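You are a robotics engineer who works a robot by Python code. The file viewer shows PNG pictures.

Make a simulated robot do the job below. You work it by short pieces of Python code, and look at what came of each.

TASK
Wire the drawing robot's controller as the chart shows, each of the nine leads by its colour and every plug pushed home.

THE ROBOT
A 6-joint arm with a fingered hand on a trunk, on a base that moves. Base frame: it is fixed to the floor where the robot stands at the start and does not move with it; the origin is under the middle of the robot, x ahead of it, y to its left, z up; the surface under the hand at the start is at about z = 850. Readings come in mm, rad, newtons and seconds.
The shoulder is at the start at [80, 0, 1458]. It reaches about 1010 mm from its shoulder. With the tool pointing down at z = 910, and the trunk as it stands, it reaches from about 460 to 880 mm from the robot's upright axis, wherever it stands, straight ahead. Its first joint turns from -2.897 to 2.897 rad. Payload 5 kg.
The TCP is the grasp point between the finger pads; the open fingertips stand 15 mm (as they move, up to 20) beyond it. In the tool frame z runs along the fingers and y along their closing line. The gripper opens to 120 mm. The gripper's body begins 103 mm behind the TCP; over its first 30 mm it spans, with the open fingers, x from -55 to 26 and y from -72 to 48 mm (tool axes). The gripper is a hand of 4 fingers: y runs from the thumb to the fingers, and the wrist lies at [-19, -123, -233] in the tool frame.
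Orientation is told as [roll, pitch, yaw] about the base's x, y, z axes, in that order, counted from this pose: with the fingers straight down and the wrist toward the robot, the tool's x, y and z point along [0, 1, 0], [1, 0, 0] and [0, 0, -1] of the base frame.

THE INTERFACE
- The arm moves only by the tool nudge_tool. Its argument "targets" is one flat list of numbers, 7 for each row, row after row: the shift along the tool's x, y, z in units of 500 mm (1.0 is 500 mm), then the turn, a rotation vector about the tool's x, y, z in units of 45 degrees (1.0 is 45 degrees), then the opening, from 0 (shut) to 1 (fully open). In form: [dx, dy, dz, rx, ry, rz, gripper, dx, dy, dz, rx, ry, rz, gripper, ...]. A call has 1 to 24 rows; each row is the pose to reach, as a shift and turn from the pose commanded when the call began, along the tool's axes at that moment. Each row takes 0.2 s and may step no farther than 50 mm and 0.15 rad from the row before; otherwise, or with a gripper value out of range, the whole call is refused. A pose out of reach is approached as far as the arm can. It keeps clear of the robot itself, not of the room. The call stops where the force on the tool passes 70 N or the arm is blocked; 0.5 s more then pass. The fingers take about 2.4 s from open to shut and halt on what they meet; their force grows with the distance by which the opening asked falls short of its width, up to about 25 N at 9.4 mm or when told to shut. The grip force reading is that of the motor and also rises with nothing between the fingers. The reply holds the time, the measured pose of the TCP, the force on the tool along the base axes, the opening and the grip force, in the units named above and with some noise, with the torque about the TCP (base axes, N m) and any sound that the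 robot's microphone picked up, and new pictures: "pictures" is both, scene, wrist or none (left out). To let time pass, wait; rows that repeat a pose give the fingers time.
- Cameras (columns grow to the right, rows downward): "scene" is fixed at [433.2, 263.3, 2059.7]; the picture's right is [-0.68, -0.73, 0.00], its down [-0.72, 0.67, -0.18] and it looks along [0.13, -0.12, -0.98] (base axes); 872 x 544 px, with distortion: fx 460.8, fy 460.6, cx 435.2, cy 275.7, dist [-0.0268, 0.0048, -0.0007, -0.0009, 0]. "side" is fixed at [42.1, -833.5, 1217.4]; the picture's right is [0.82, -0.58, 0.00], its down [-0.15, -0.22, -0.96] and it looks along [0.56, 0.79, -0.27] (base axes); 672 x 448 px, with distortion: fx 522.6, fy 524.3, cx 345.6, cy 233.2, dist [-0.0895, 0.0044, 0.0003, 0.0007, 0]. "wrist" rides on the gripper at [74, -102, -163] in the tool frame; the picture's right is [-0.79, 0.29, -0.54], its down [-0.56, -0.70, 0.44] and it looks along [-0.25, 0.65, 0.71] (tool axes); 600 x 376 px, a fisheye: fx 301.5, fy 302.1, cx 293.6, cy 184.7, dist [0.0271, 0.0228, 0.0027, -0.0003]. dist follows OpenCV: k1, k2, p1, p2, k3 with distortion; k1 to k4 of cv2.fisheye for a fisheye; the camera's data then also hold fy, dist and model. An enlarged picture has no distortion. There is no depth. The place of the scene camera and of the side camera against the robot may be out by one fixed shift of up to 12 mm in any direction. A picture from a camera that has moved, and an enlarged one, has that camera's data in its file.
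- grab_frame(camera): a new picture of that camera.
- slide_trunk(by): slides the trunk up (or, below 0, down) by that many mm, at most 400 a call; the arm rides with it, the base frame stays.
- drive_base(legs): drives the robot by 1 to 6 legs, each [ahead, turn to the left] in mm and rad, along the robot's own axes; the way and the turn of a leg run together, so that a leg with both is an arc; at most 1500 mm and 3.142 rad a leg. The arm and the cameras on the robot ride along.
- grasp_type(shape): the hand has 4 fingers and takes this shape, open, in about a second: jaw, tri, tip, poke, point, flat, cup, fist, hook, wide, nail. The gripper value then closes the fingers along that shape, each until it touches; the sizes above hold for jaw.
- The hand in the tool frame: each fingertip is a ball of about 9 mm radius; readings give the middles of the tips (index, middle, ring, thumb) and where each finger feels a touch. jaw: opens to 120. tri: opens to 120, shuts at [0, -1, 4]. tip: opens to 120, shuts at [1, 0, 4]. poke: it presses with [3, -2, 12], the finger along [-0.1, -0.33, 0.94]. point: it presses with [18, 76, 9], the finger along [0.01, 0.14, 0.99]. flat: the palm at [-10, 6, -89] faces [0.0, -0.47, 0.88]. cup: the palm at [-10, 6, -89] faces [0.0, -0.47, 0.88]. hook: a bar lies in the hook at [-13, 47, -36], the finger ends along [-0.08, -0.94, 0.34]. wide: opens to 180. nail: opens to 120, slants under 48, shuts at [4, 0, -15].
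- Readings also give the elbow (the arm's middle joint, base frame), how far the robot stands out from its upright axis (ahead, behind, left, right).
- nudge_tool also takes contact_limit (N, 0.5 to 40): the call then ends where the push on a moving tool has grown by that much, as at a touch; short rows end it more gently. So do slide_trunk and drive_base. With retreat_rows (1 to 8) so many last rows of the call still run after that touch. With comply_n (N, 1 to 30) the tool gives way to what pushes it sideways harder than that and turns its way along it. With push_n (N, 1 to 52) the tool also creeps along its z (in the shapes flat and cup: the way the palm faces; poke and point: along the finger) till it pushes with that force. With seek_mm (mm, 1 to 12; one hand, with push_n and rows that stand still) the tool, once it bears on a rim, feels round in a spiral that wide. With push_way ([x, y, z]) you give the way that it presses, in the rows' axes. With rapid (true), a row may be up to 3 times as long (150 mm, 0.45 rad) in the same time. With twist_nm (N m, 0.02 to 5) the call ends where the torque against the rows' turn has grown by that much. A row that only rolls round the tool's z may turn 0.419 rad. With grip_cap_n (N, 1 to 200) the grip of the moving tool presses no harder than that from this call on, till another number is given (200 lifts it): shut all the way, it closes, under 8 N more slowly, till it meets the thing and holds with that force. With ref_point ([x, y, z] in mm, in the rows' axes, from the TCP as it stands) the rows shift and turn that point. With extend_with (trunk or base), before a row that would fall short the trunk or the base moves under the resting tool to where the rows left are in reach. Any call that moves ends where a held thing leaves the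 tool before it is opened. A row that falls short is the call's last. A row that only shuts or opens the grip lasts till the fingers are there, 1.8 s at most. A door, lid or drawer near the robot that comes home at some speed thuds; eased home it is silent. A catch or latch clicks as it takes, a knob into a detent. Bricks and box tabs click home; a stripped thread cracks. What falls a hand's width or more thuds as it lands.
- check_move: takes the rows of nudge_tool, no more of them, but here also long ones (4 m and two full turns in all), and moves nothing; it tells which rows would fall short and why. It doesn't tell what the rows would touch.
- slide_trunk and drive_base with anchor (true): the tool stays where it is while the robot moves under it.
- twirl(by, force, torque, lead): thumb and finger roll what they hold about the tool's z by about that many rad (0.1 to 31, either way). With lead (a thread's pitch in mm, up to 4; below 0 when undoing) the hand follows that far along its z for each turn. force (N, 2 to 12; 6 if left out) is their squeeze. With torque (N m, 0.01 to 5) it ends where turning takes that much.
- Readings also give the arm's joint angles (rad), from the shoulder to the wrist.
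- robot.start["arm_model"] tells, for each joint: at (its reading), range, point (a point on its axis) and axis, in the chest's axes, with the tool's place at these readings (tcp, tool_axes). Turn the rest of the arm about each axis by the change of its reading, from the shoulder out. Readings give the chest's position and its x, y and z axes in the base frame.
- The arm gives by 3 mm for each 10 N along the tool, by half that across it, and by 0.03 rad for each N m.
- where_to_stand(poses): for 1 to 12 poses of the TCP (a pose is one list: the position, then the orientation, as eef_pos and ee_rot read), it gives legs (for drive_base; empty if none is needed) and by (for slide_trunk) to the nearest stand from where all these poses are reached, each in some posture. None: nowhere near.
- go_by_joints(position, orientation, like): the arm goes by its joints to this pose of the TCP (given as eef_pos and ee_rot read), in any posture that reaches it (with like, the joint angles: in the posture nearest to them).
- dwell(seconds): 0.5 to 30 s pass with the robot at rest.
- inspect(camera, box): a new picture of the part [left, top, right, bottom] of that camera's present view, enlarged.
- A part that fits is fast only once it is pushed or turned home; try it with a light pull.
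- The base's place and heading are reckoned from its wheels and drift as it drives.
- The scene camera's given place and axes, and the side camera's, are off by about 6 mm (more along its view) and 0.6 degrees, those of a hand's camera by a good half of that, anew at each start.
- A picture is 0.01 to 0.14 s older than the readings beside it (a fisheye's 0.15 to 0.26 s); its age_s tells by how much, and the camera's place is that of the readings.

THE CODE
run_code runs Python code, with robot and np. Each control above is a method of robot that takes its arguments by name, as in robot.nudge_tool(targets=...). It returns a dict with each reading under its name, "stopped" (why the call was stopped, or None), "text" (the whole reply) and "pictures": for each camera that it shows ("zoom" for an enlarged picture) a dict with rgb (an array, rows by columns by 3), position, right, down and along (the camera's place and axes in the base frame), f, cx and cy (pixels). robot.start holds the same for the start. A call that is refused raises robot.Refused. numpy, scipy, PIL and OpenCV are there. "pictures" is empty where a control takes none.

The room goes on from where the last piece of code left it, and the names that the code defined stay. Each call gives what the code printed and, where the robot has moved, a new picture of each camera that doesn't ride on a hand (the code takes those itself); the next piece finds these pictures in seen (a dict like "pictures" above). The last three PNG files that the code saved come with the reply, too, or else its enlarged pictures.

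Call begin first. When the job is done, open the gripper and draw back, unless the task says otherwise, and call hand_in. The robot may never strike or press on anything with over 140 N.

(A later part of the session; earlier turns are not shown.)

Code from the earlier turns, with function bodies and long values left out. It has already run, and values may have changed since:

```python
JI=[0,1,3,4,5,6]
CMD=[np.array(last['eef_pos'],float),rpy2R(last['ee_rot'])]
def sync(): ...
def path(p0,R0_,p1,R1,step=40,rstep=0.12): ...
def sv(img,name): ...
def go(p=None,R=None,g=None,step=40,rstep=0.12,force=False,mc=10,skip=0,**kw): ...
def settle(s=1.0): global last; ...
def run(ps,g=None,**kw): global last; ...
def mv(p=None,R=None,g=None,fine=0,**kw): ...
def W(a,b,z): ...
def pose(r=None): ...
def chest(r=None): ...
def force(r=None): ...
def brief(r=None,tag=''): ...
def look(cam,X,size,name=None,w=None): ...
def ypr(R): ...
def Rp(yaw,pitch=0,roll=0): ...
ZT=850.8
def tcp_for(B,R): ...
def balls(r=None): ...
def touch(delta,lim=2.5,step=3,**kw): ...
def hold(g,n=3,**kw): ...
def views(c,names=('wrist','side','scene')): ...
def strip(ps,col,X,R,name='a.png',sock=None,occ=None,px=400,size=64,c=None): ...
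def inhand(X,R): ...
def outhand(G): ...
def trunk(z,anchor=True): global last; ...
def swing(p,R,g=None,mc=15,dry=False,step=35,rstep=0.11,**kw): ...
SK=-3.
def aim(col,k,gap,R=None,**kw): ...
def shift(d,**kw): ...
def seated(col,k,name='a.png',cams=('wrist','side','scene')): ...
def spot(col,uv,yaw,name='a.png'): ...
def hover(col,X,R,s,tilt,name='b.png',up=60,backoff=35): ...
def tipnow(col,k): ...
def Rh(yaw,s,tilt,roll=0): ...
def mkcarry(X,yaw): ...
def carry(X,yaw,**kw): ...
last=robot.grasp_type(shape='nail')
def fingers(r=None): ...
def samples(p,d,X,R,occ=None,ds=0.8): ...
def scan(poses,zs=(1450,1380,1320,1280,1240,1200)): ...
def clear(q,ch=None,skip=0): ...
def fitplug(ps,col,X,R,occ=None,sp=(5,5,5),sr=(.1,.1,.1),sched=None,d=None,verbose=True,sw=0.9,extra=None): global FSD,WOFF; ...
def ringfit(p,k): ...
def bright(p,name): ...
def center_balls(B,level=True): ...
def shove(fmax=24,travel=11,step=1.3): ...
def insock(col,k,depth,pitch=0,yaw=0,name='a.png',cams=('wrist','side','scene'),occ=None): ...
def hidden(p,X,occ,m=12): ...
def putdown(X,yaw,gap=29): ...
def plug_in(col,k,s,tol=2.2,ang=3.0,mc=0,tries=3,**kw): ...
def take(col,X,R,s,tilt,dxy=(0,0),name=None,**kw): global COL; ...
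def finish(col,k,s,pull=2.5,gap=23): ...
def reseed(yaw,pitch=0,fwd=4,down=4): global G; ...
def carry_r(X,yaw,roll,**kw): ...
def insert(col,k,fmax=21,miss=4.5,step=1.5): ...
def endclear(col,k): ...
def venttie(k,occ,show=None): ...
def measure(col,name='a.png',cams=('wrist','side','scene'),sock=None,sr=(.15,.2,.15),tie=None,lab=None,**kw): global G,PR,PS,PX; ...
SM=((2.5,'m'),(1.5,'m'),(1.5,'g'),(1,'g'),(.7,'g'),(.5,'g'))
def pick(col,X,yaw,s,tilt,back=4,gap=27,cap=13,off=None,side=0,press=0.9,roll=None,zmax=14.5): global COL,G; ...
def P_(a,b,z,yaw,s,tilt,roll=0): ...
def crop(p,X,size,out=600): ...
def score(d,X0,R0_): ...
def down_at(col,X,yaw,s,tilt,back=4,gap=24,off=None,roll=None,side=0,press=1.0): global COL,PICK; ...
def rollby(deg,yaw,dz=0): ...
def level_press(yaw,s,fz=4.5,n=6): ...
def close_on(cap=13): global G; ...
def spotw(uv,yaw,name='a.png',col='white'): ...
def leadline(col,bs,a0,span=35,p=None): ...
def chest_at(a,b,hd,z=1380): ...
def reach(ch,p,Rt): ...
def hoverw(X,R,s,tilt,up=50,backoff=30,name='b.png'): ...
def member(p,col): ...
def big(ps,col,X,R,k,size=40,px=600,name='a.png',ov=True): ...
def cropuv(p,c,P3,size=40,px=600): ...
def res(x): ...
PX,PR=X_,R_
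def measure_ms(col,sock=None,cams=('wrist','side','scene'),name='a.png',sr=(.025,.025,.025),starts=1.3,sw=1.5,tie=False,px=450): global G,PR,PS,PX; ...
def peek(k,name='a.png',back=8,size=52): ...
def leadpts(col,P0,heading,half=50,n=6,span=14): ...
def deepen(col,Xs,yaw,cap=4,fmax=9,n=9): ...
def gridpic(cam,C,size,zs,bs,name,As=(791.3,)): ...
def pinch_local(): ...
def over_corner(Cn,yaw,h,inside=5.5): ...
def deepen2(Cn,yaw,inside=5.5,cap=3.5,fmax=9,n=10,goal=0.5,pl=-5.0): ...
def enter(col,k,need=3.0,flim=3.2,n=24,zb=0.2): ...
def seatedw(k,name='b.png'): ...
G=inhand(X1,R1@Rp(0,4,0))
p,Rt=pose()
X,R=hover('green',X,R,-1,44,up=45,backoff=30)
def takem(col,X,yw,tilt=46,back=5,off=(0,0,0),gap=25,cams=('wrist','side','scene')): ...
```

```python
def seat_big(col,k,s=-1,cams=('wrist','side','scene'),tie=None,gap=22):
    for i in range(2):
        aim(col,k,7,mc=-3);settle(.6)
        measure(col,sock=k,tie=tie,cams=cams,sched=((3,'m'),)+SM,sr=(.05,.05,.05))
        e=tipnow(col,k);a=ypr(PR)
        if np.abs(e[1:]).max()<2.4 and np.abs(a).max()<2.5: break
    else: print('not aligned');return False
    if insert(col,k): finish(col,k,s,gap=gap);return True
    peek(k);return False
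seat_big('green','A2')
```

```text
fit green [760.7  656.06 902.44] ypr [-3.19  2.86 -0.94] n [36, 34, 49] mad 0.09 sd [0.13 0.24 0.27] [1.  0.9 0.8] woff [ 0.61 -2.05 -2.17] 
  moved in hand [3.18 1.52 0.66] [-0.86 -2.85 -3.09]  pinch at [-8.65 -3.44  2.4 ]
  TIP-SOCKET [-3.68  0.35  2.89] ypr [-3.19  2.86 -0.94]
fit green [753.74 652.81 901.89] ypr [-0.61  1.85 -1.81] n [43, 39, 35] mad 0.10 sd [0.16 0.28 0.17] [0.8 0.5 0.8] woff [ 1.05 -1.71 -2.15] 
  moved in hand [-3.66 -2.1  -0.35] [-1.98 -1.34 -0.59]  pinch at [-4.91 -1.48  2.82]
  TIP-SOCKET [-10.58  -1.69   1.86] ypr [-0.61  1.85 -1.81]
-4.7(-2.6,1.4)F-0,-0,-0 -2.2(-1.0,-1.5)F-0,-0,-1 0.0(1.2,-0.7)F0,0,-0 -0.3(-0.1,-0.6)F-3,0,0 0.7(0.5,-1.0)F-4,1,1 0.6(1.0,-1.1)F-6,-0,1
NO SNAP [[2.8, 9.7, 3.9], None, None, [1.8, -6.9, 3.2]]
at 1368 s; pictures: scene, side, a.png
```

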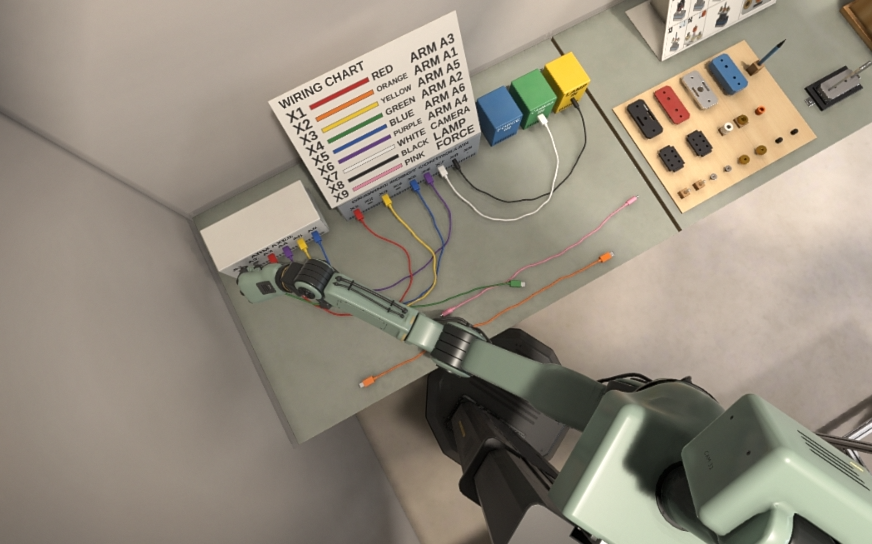

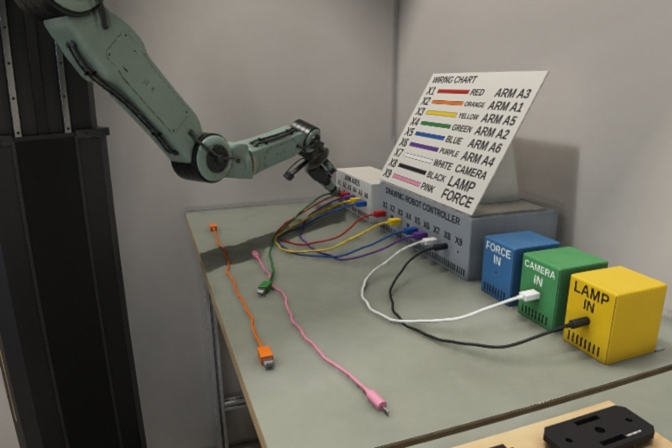

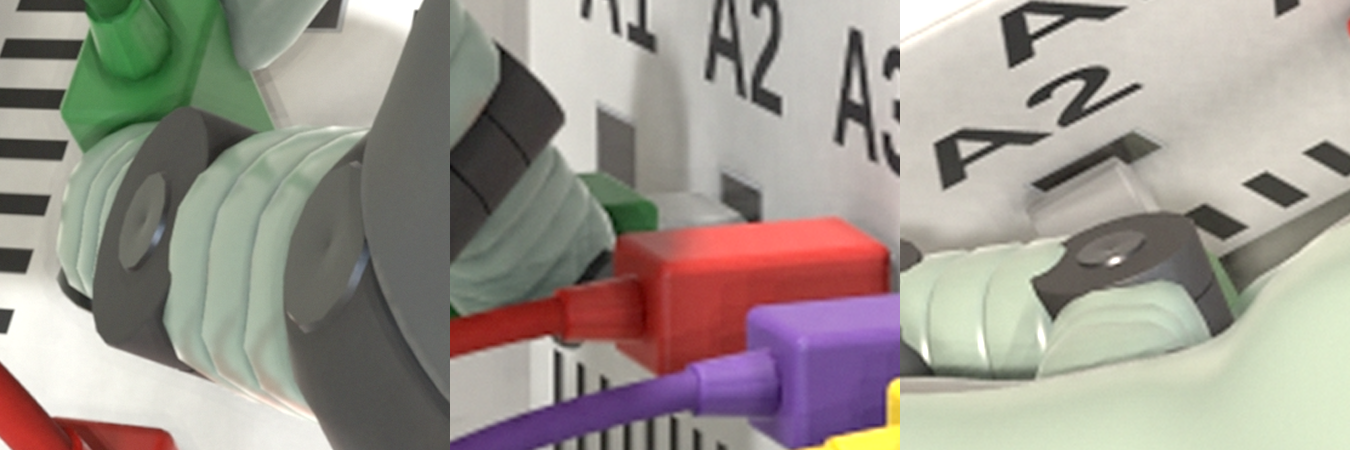

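```python
shift([-3,0,0]);sync();go(pose()[0]+[-20,0,3],step=4,force=True);settle(.7);brief()
X1,R1=outhand(G);print(X1,ypr(R1))
G=inhand(X1,R1@Rp(0,-4,0))
measure('green',sock='A2',sched=((4,'m'),(3,'m'))+SM);print([PR.T@(b-PX) for b in balls()])
measure_ms('green','A2',name='b.png')
```

```text
t=1371 p [737.86 653.25 907.7 ] F [0.02 0.08 0.05] gap 15.6 gf 10.8 q [-1.72  0.57  1.21  0.32 -0.83 -1.26] 
[745.02 656.14 901.04] [-0.46  1.57 -2.16]
fit green [745.2  654.48 901.48] ypr [ 1.78 -1.06  1.41] n [42, 67, 34] mad 0.08 sd [0.12 0.25 0.13] [0.7 0.4 0.8] woff [0.49 0.26 0.03] 
  moved in hand [ 0.18 -1.68  0.39] [ 3.5  -1.38  2.38]  pinch at [-6.24  0.15  2.26]
  TIP-SOCKET [-19.12   1.1    0.08] ypr [ 1.78 -1.06  1.41]
[array([-6.08, 15.44,  2.12]), array([ -6.39, -15.15,   2.39])]
fit green [745.47 655.8  901.28] [ 2.28 -1.18  2.03] score 124 woff [ 1.67  0.22 -0.53] moved [ 0.31  1.31 -0.23] [0.62 0.14 0.49] pinch [-6.57 -1.08  2.48]
  TIP-SOCKET [-18.86   2.66  -0.18] ypr [ 2.28 -1.18  2.03]
at 1371 s; pictures: scene, side, a.png, b.png
```

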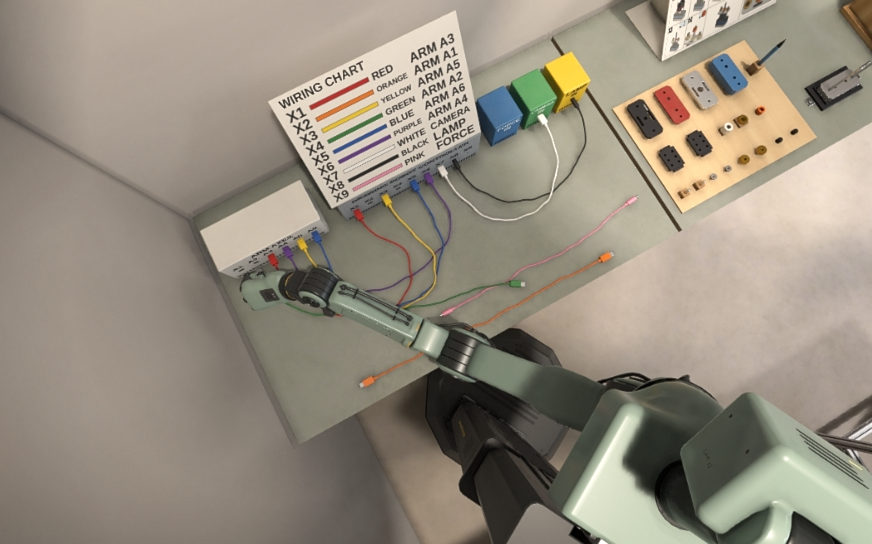

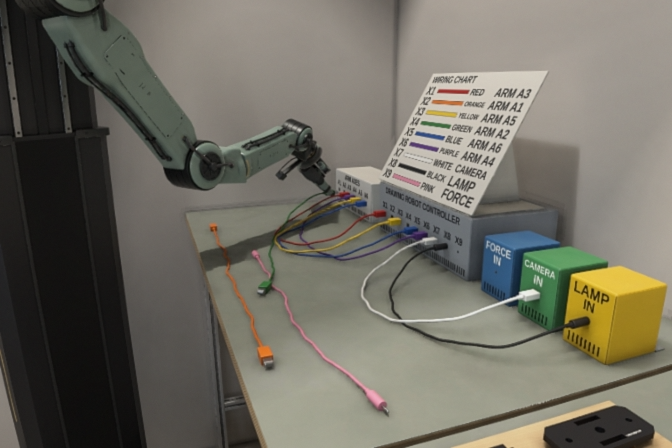

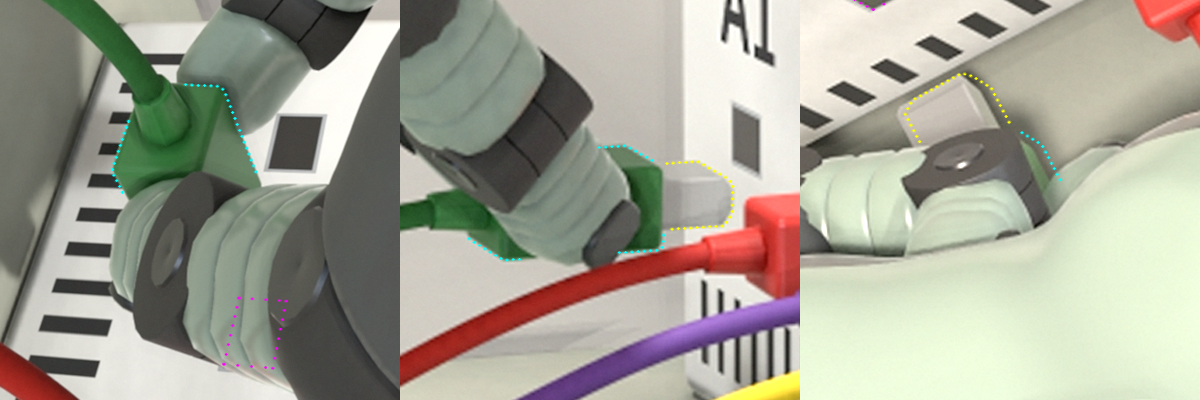

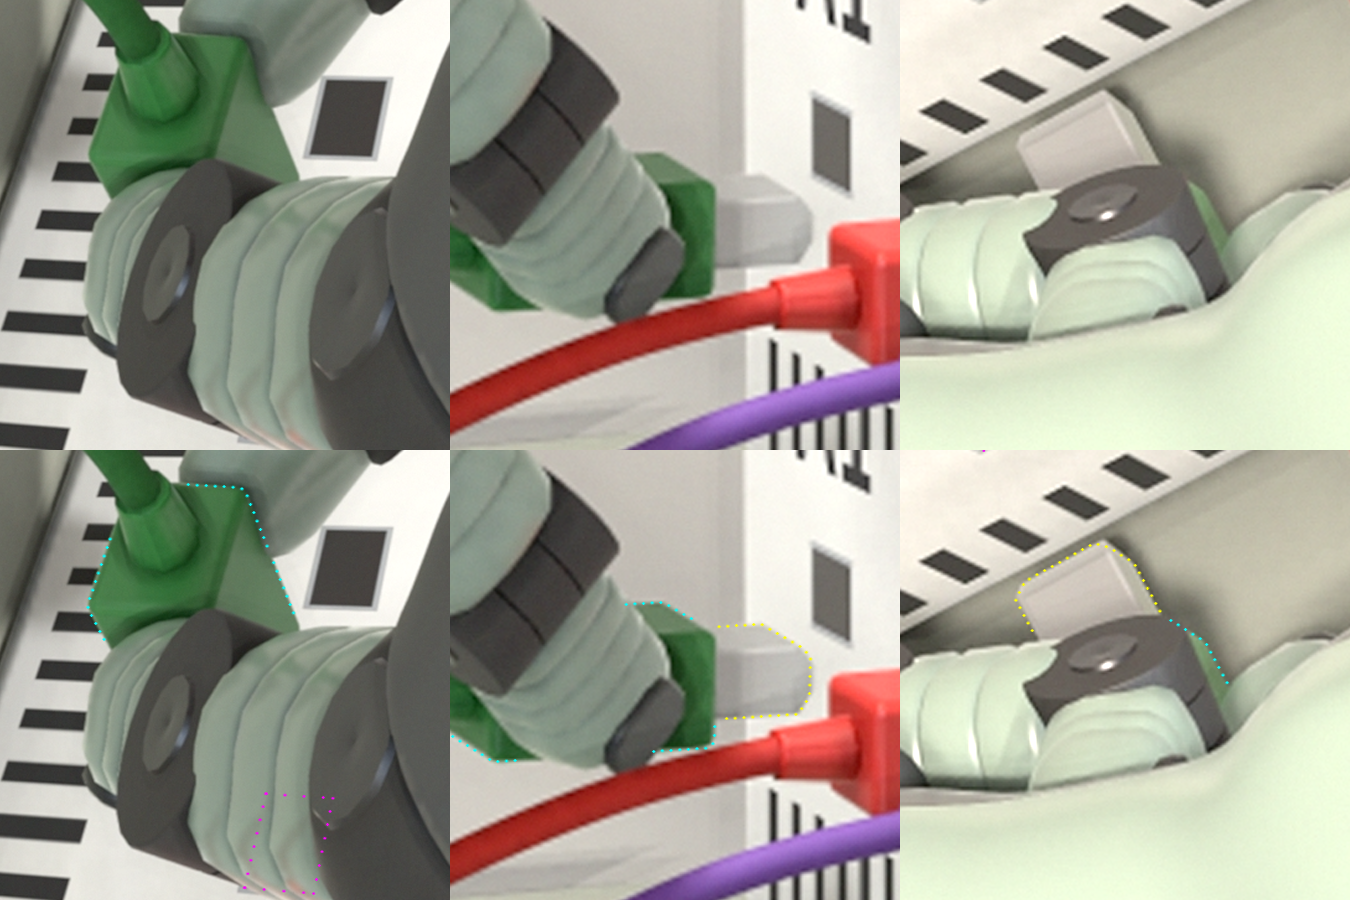

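```python
aim('green','A2',16.5,mc=0);settle(.7);measure_ms('green','A2',sr=(.02,.02,.02),name='b.png')
e=tipnow('green','A2');a=ypr(PR)
if np.abs(a).max()<1.8:
    aim('green','A2',3.5,mc=-3,step=5)
    ok=enter('green','A2',need=3.5,zb=0.4);peek('A2')
```

```text
fit green [748.15 654.71 900.82] [-0.06 -0.17  0.02] score 115 woff [ 1.32 -0.22 -0.5 ] moved [-0.43  1.12 -1.79] [-0.05 -0.25 -0.08] pinch [-6.12 -2.21  4.3 ]
  TIP-SOCKET [-16.15   0.47  -0.16] ypr [-0.06 -0.17  0.02]
-2.5(0.1,-1.3)F0.2,0,-0 -0.5(0.9,0.9)F0.3,-0,0 -1.0(-1.4,2.6)F-0.4,-0,-0 -0.4(0.0,-0.0)F-0.2,-0,-0 -0.2(0.3,-0.4)F-0.4,-1,-0 0.9(-0.6,0.5)F-0.2,0,-1 1.2(1.5,0.1)F-0.3,-0,-0 2.0(-1.1,0.1)F-0.1,0,-1 4.1(-0.7,0.3)F-1.9,1,-1
entered [ 4.06 -0.68  0.3 ] [-1.92  1.31 -0.64]
at 1381 s; pictures: scene, side, b.png, a.png
```

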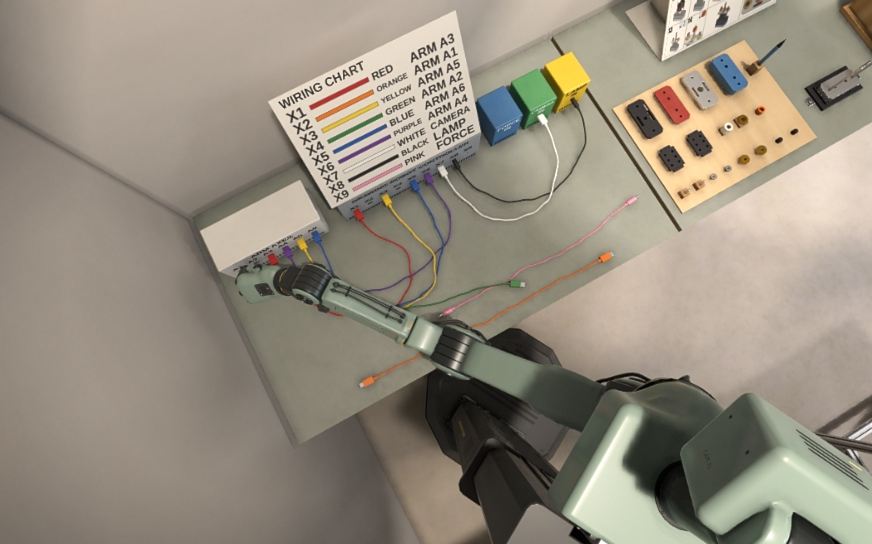

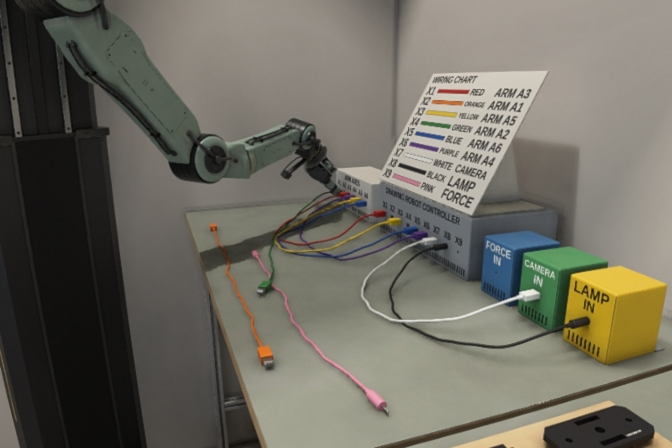

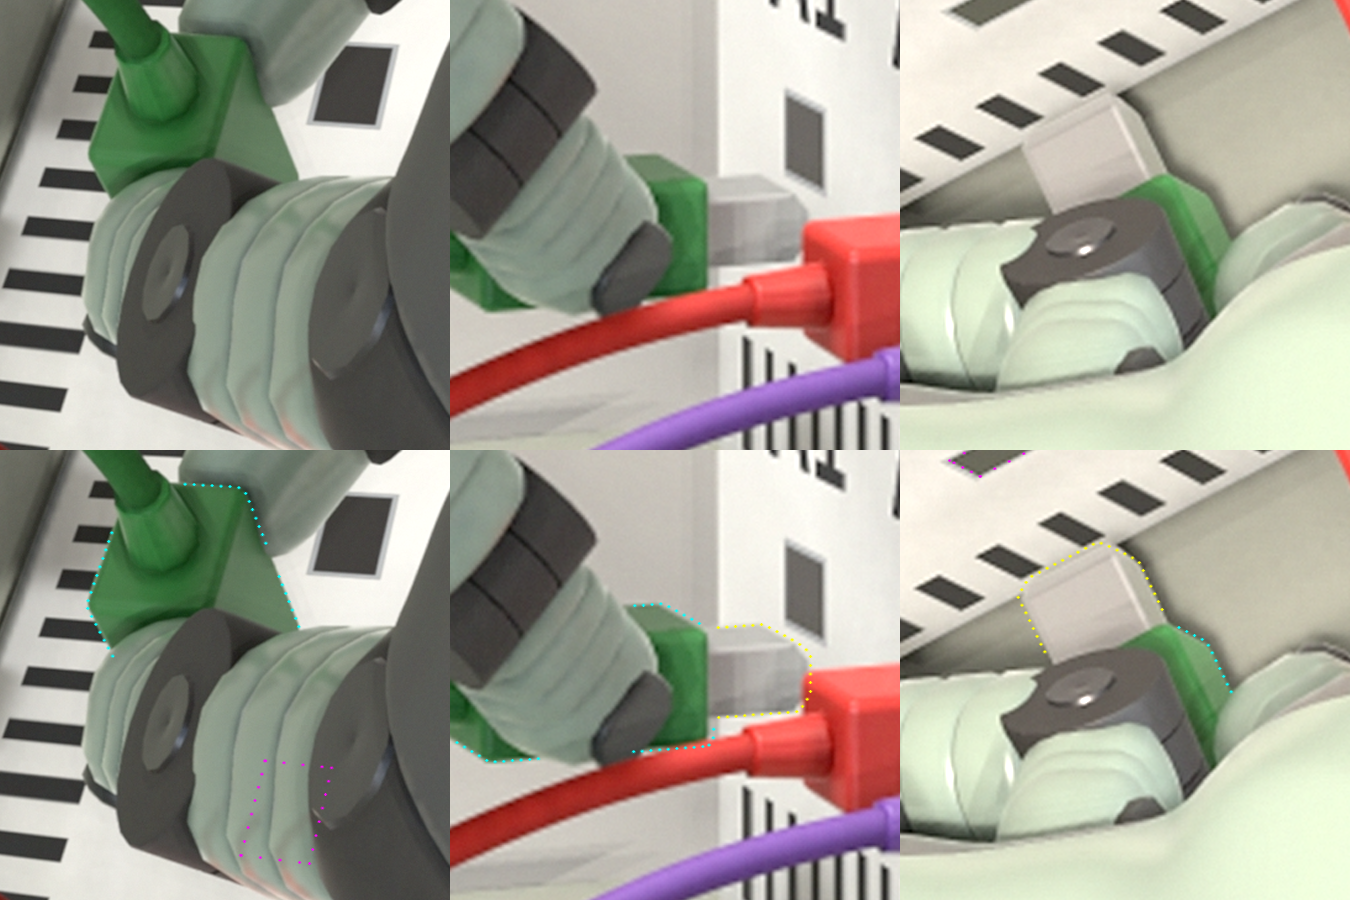

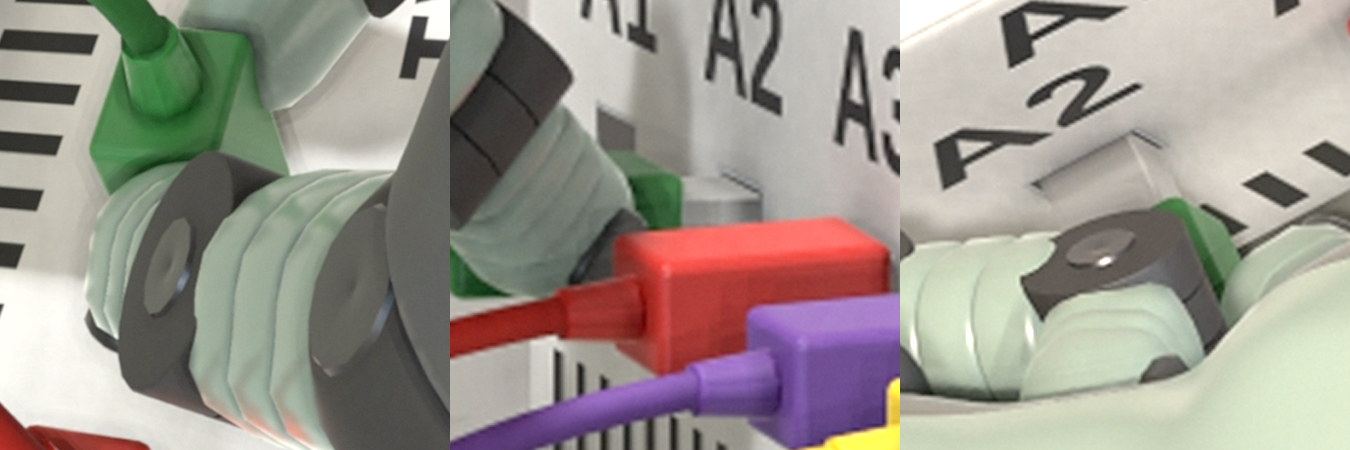

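```python
if shove(fmax=19,travel=14,step=1.4): finish('green','A2',-1,gap=22)
else: peek('A2')
```

```text
>> heard: snap
3.3 F-1,1,0 | 3.1 F-2,0,0 | 1.8 F-5,1,0 | 3.1 F-6,2,-0 | 2.9 F-7,1,-0 | 3.3 F-7,1,-0 | 4.9 F-9,1,-0 | 6.0 F-11,0,0 | 6.2 F-12,-0,0 | 8.0 F-13,1,1 | 10.7 F-11,1,0
snap [[2.3, 10.0, 4.4], None, None, [1.8, -5.8, 2.5]]
  after 11.140765683442737 [-12.58  -0.44   0.14]
   relax 0 [769.14 651.35 907.5 ] [ 0.77  0.06 -0.68]
   relax 2.5 [768.55 650.05 907.1 ] [2.4  0.31 0.32]
   relax 0 [767.88 652.56 906.1 ] [1.01 1.51 0.98]
 t=1403 p [767.73 653.87 906.8 ] F [-0.9   1.48  0.21] gap 22.5 gf 0.0 q [-1.71  0.64  1.08  0.26 -0.77 -1.25] 
swing 3 ((73.1, 'wall', 10), 1, 0) to q [-1.76  0.41  1.69  0.14 -1.17 -1.14]
fit green [776.9  654.74 899.83] ypr [-0.95  1.4   0.79] n [66, 86, 98] mad 0.08 sd [0.12 0.07 0.08] [0.5 0.3 0.4] woff [ 0.61  0.13 -1.37] 
  SEAT green A2 [-0.4   0.53 -1.07]
at 1407 s; pictures: scene, side, b.png
```

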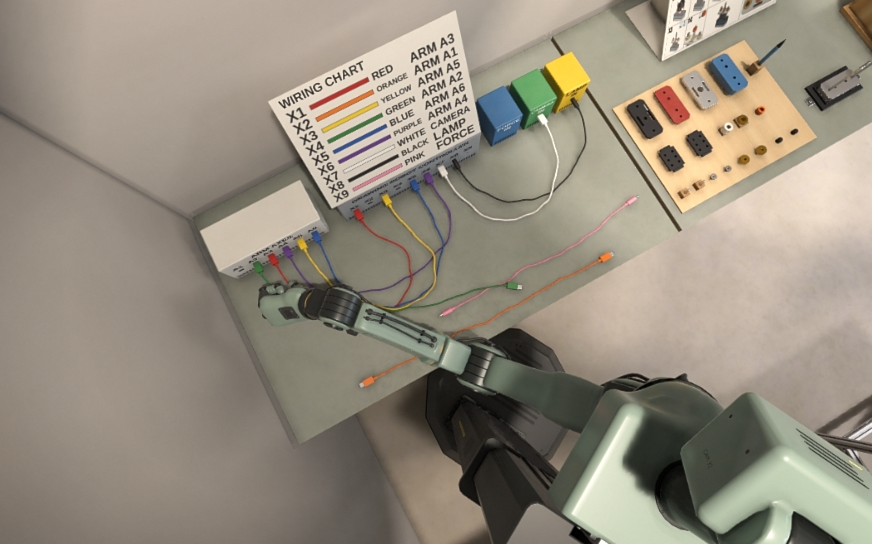

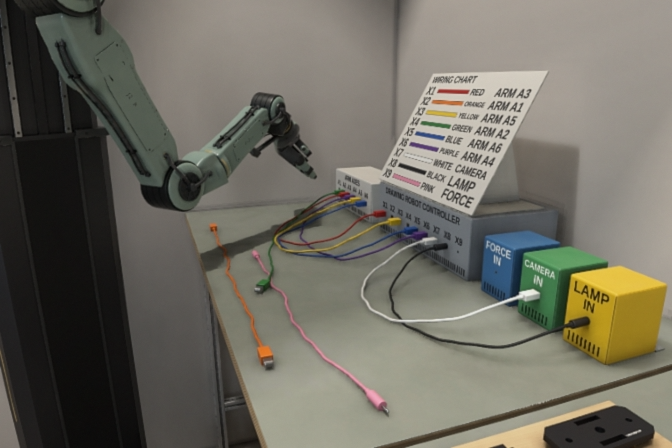

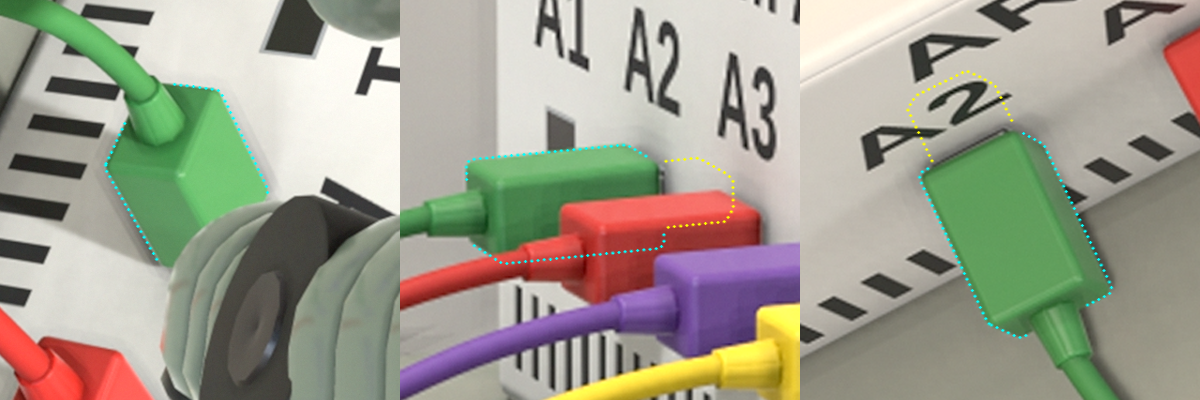

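```python
look('scene',W(780,635,903),55,'a.png');look('side',W(783,650,903),45,'c.png')
d1=seated('red','A3',None,cams=('side','scene'));d2=seated('green','A2','b.png',cams=('side','scene'))
```

```text
fit red [777.13 611.49 900.64] ypr [ 2.21 -0.59  1.88] n [79, 101] mad 0.08 sd [0.13 0.07 0.08] [0.5 0.4 0.3] woff [0. 0. 0.] 
  SEAT red A3 [-0.17 -0.72 -0.26]
fit green [776.92 654.76 899.79] ypr [-1.13  1.49  1.58] n [87, 99] mad 0.06 sd [0.12 0.07 0.08] [0.6 0.4 0.4] woff [0. 0. 0.] 
  SEAT green A2 [-0.38  0.55 -1.11]
at 1407 s; pictures: a.png, c.png, b.png
```

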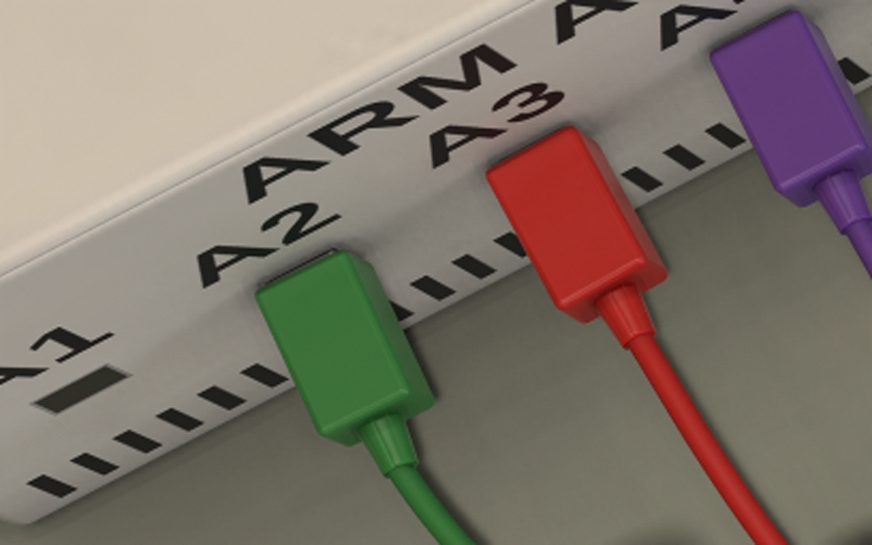

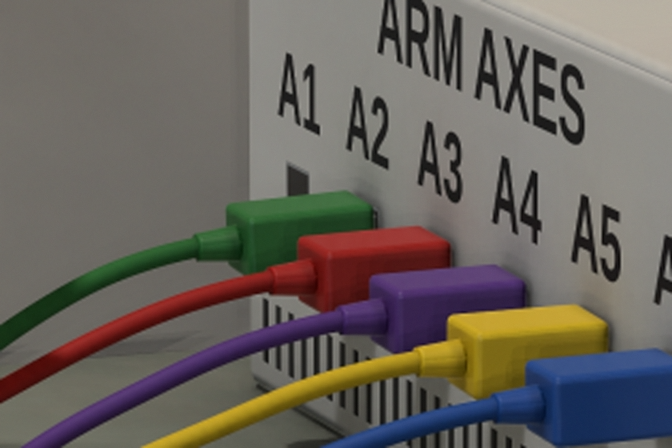

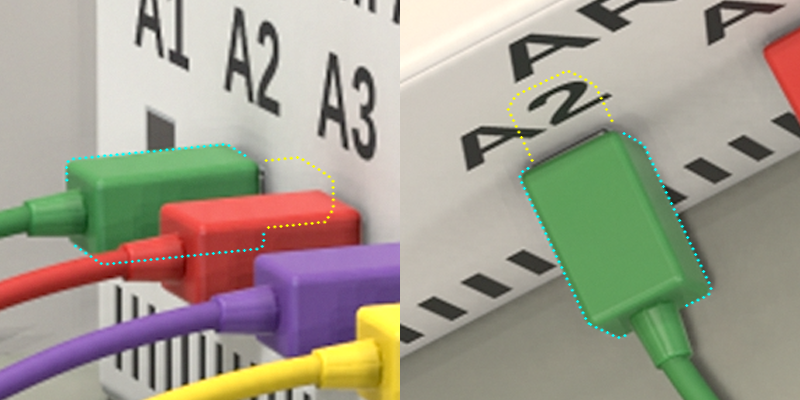

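```python
X,R=spot('green',(513,285),-120,'a.png');yw=ypr(R)[0]
for nm,P in (('m',P_(X[0],X[1],861,yw,-1,46,2.5)),('mup',P_(X[0],X[1],905,yw,-1,46,2.5)),('m2',P_(520,150,925,-70,-1,46,2.5))):
    q=reach(chest(),*P);print(nm,'--' if q is None else (q[JI],clear(q,None,2)))
```

```text
fit green [422.83  96.31 857.8 ] ypr [-123.38    0.01    0.14] n [90] mad 0.24 sd [0.11 0.17 0.05] [0.5 0.6 0.4] woff [0. 0. 0.] 
m (array([-1.55, -0.14,  2.02, -1.08, -1.96,  0.43]), (15.7, 'table', 2))
mup --
m2 (array([-1.52, -0.28,  2.33, -0.74, -1.34, -0.23]), (79.7, 'table', 2))
at 1407 s; pictures: a.png
```

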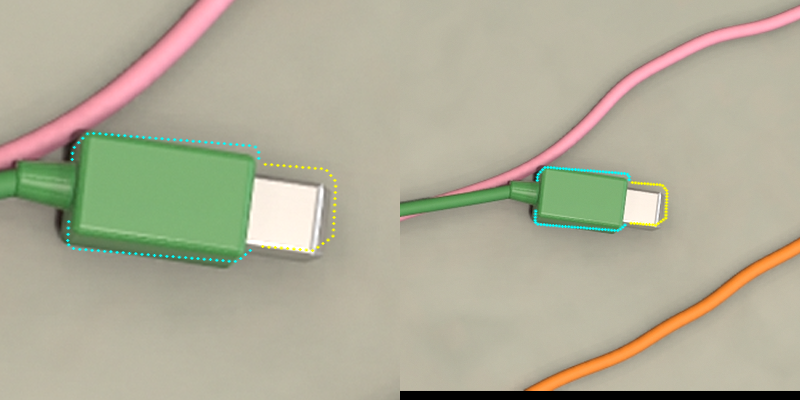

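```python
o,p=leadpts('pink',(455,50),-68,half=70,n=8,span=30);print(o);sv(p['rgb'],'a.png')
look('side',W(425,100,857),90,'b.png');
```

```text
[[442.5  120.45   3.33]
 [440.67  98.14   4.5 ]
 [444.73  78.21   4.43]
 [449.59  58.6    4.54]
 [449.48  36.98   4.82]
 [444.13  13.25   5.31]
 [  0.     0.     0.  ]
 [  0.     0.     0.  ]]
at 1407 s; pictures: a.png, b.png
```

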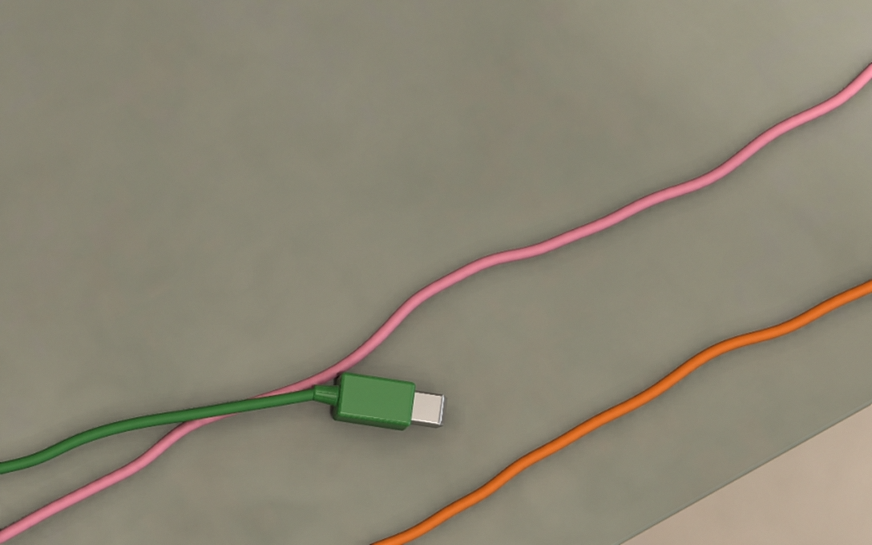

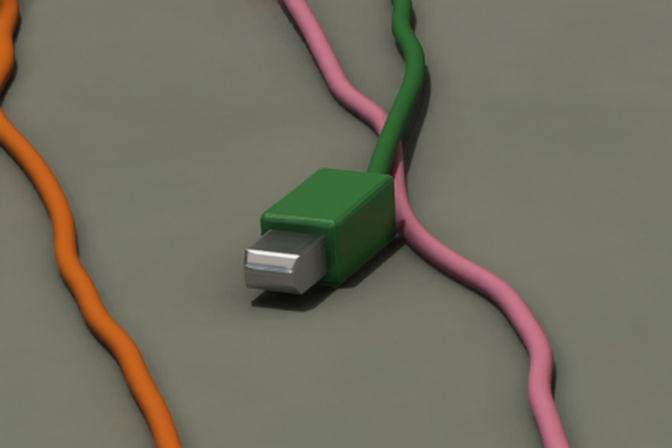

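```python
Rt=Rh(-72,-1,42,2.5);B=W(449.5,40,ZT+12)
swing(W(560,300,1000),Rh(-35,-1,44),29/120)
swing(tcp_for(B+[0,0,45],Rt),Rt,22/120);mv(tcp_for(B+[0,0,8],Rt),Rt,fine=1,mc=-3,step=12)
touch([0,0,-13],2,step=2);print(balls(),force(),last.get('touch'))
sync();shift([0,0,0.4]);hold(0,1,grip_cap_n=4);hold(0,3);print(balls(),force(),last.get('touch'))
run(path(CMD[0],CMD[1],CMD[0]+[48,18,0],CMD[1],5),contact_limit=4);brief()
hold(26/120,1);hold(26/120,1);p,Rt=pose();mv(p+[0,0,15],Rt,step=6,mc=-20);mv(p+[30,60,80],Rt,step=20,mc=-20);settle(.5)
look('scene',W(440,80,855),170,'a.png');
```

```text
swing 10 ((94.9, 'table', 20), 1, 0) to q [-1.57 -0.09  2.44 -0.22 -1.42 -0.82]
swing 9 ((45.1, 'table', 0), 1, 0) to q [-0.94 -0.54  2.47 -0.25 -0.99 -0.66]
  >> out of reach, approached as far as the arm can: row 9 (row 9: the arm would meet the robot's body; short by 19.0 mm and 0.035 rad)
Traceback (most recent call last):
  File "code196", line 3, in <module>
    swing(tcp_for(B+[0,0,45],Rt),Rt,22/120);mv(tcp_for(B+[0,0,8],Rt),Rt,fine=1,mc=-3,step=12)
    ~~~~~^^^^^^^^^^^^^^^^^^^^^^^^^^^^^^^^^^
  File "code35", line 23, in swing
    if not dry: run(best[0],g,**kw)
                ~~~^^^^^^^^^^^^^^^^
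  File "code19", line 15, in run
    sync();raise RuntimeError('fell short')
           ^^^^^^^^^^^^^^^^^^^^^^^^^^^^^^^^
RuntimeError: fell short
at 1412 s; pictures: scene, side
```

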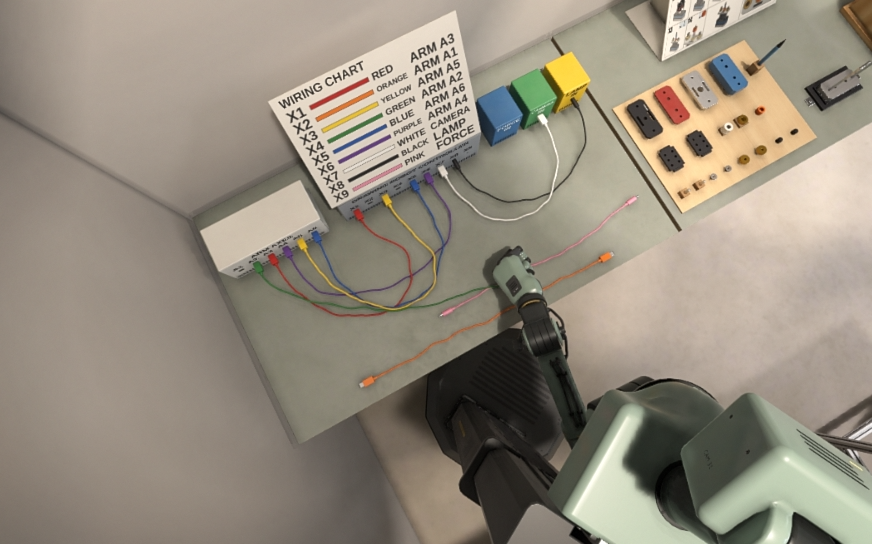

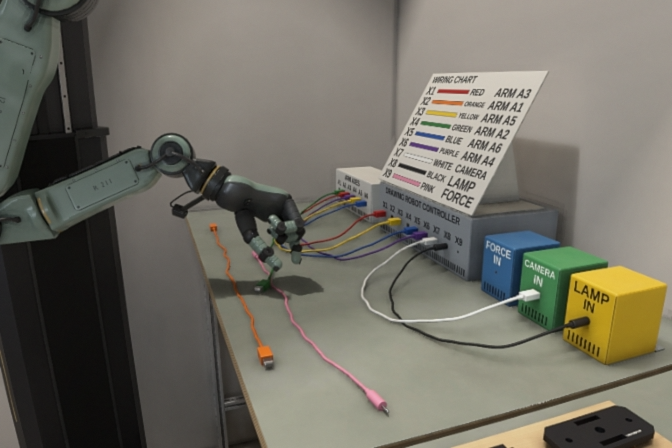

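```python
brief()
Rt=Rh(-98,-1,42,2.5);B=W(446.5,24,ZT+12)
for dB in ([0,0,45],[0,0,0],[62,45,0]): print(reach(chest(),tcp_for(B+dB,Rt),Rt)[JI])
swing(tcp_for(B+[15,0,50],Rt),Rt,22/120);mv(tcp_for(B+[0,0,8],Rt),Rt,fine=1,mc=-3,step=12)
touch([0,0,-13],2,step=2);print(balls(),force(),last.get('touch'))
sync();shift([0,0,0.4]);hold(0,1,grip_cap_n=4);hold(0,3);print(balls(),force(),last.get('touch'))
run(path(CMD[0],CMD[1],CMD[0]+[62,45,0],CMD[1],5),contact_limit=4);brief()
hold(26/120,1);hold(26/120,1);p,Rt=pose();mv(p+[0,0,15],Rt,step=6,mc=-20);mv(p+[60,0,70],Rt,step=20,mc=-20);settle(.5)
look('scene',W(440,80,855),170,'a.png');
```

```text
t=1412 p [457.61  59.03 914.6 ] F [-1.23  0.7  -0.1 ] gap 20.5 gf 0.1 q [-1.02 -0.53  2.48 -0.29 -1.01 -0.62] 
[-1.21 -0.38  2.38 -0.77 -1.39 -0.08]
[-1.21 -0.41  2.27 -0.79 -1.28  0.03]
[-1.34 -0.23  2.13 -0.84 -1.41  0.08]
swing 5 ((48.5, 'table', 1), 1, 0) to q [-1.2  -0.33  2.37 -0.76 -1.41 -0.1 ]
  >> stopped in row 7: the force on the tool changed by as much as was asked; the commanded pose now lies on the row's line, as far along as the tool got
(array([467.67,  20.28, 861.94]), array([426.35,  25.75, 860.39])) [-0.34  1.25  1.1 ] [None, None, None, [4.2, -26.0, 15.6]]
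(array([450.44,  25.4 , 861.9 ]), array([437.1 ,  24.48, 863.47])) [0.1  0.05 0.32] None
 t=1424 p [512.    71.66 866.4 ] F [0.97 0.26 0.7 ] gap 0.2 gf 4.0 q [-1.34 -0.23  2.13 -0.84 -1.4   0.09]
at 1429 s; pictures: scene, side, a.png
```

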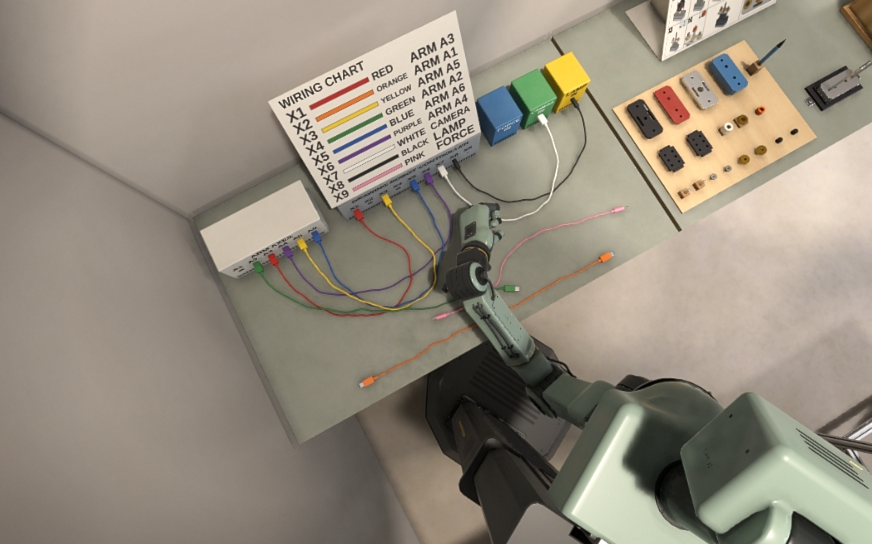

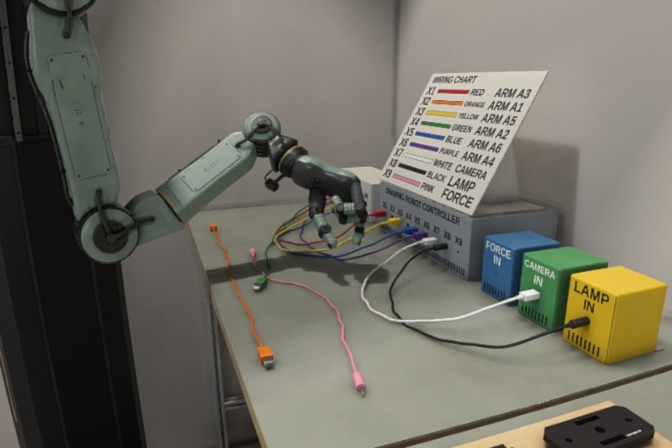

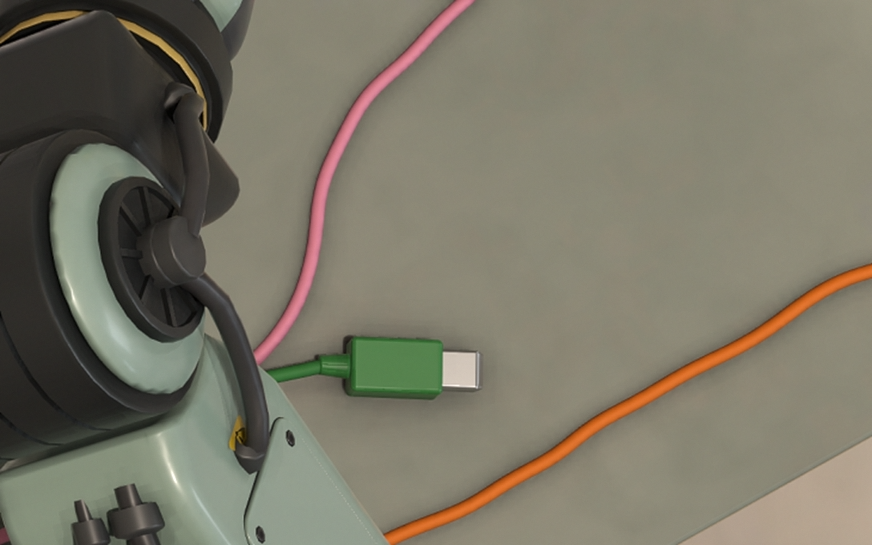

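```python
X,R=spot('green',(510,288),-120,'a.png');yw=ypr(R)[0];cp,cR=chest()
for z in (1380,1420,1450):
    o=[]
    for P in (P_(X[0]+2,X[1]+4,861,yw,-1,44,2.5),P_(X[0]+2,X[1]+4,893,yw,-1,44,2.5),P_(X[0]+10,X[1]+25,905,yw+12,-1,44,2.5)):
        q=reach((np.r_[cp[:2],z],cR),*P);o.append('--' if q is None else str(q[JI]))
    print(z,*o)
```

```text
fit green [419.85 105.3  857.8 ] ypr [-118.22    0.03    0.13] n [93] mad 0.19 sd [0.11 0.18 0.05] [0.5 0.6 0.4] woff [0. 0. 0.] 
1380 [-1.6  -0.19  2.07 -1.05 -1.92  0.44] [-1.6  -0.17  2.15 -1.09 -1.96  0.35] [-1.69 -0.21  2.22 -1.07 -1.88  0.26]
1420 [-1.6  -0.2   1.96 -1.02 -1.86  0.55] [-1.6  -0.19  2.05 -1.05 -1.91  0.46] [-1.69 -0.24  2.13 -1.03 -1.82  0.37]
1450 [-1.6  -0.2   1.88 -1.   -1.81  0.62] [-1.6  -0.2   1.97 -1.02 -1.86  0.54] [-1.69 -0.25  2.05 -1.02 -1.77  0.45]
at 1429 s; pictures: a.png
```

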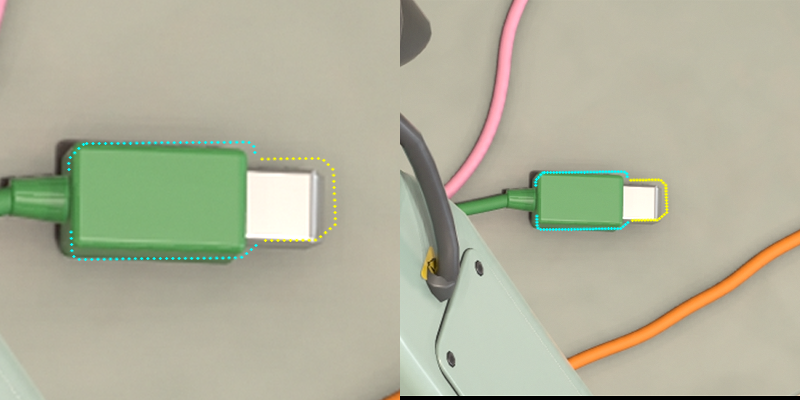

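```python
trunk(1430)
Rt=Rh(-112+SK,-1,44,2.5);swing(tcp_for(X-Rp(-118)[:,0]*30+[0,0,42],Rt),Rt,29/120);settle(.8);brief()
ps=views(X);occ=fingers();X,R=fitplug(ps,'green',X,R,occ,sp=(2,2,1.5),sr=(.1,.1,.1),sw=2.0);strip(ps,'green',X,R,'b.png',occ=occ)
```

```text
trunk 1427.1 tcp [573.   72.1 935.5] 
swing 5 ((37.1, 'table', 0), 1, 0) to q [-1.66 -0.18  2.04 -1.04 -1.87  0.44]
 t=1432 p [436.1  132.87 907.1 ] F [-0.13  0.39 -0.03] gap 26.5 gf 0.0 q [-1.66 -0.18  2.05 -1.04 -1.88  0.43] 
fit green [419.85 104.77 858.51] ypr [-120.91   -0.48    8.59] n [104, 91, 93] mad 0.09 sd [0.1  0.17 0.1 ] [0.5 0.2 0.2] woff [ 0.22  0.38 -0.55]
at 1432 s; pictures: scene, side, b.png
```

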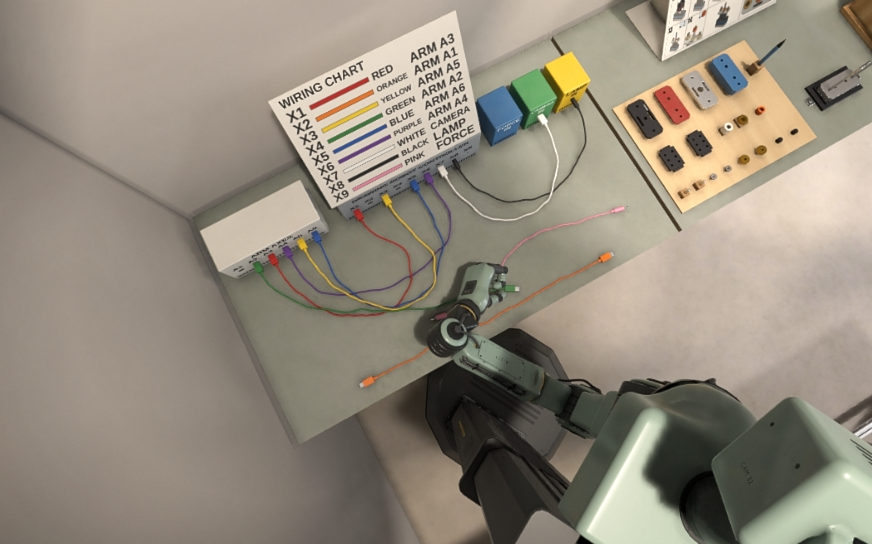

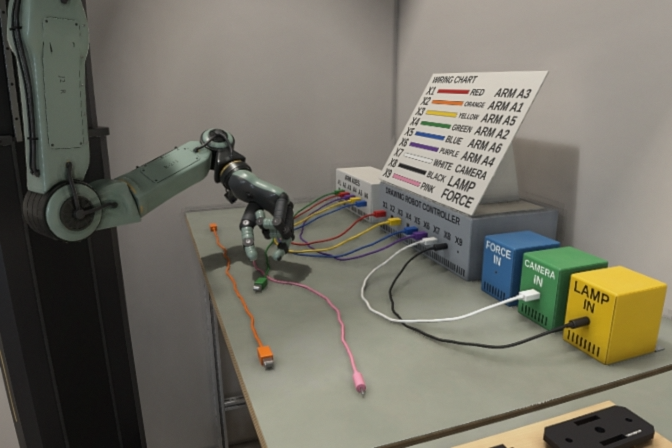

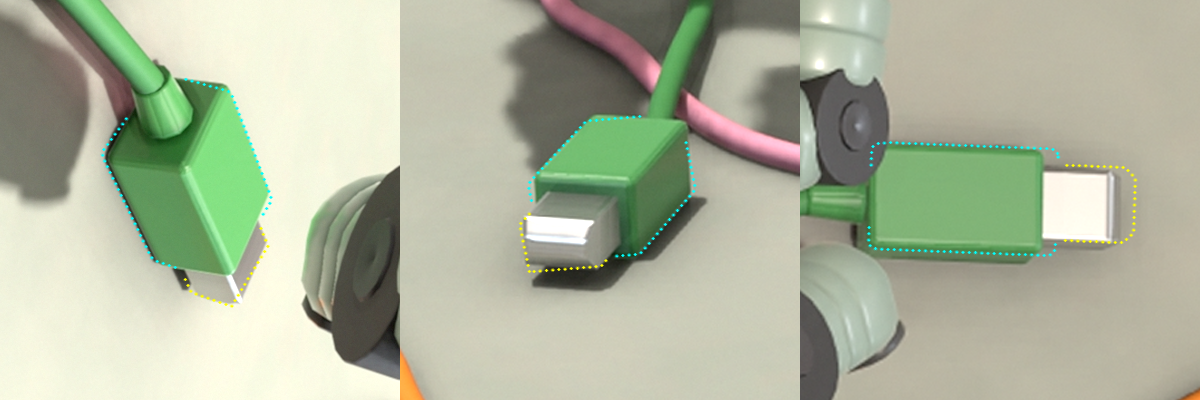

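```python
ps=views(X);occ=fingers();X,R=fitplug(ps,'green',X-R[:,0]*2.8,R,occ,sp=(2,2,1.5),sr=(.1,.1,.1),sw=2.0,sched=((2,'m'),(1.2,'m'),(1,'g'),(.7,'g'),(.5,'g')));strip(ps,'green',X,R,'b.png',occ=occ,px=500)
```

```text
fit green [420.61 107.36 857.65] ypr [-121.1    -0.02    1.46] n [106, 93, 117] mad 0.06 sd [0.08 0.14 0.09] [0.5 0.2 0.2] woff [-0.44 -0.92  0.93]
at 1432 s; pictures: b.png
```

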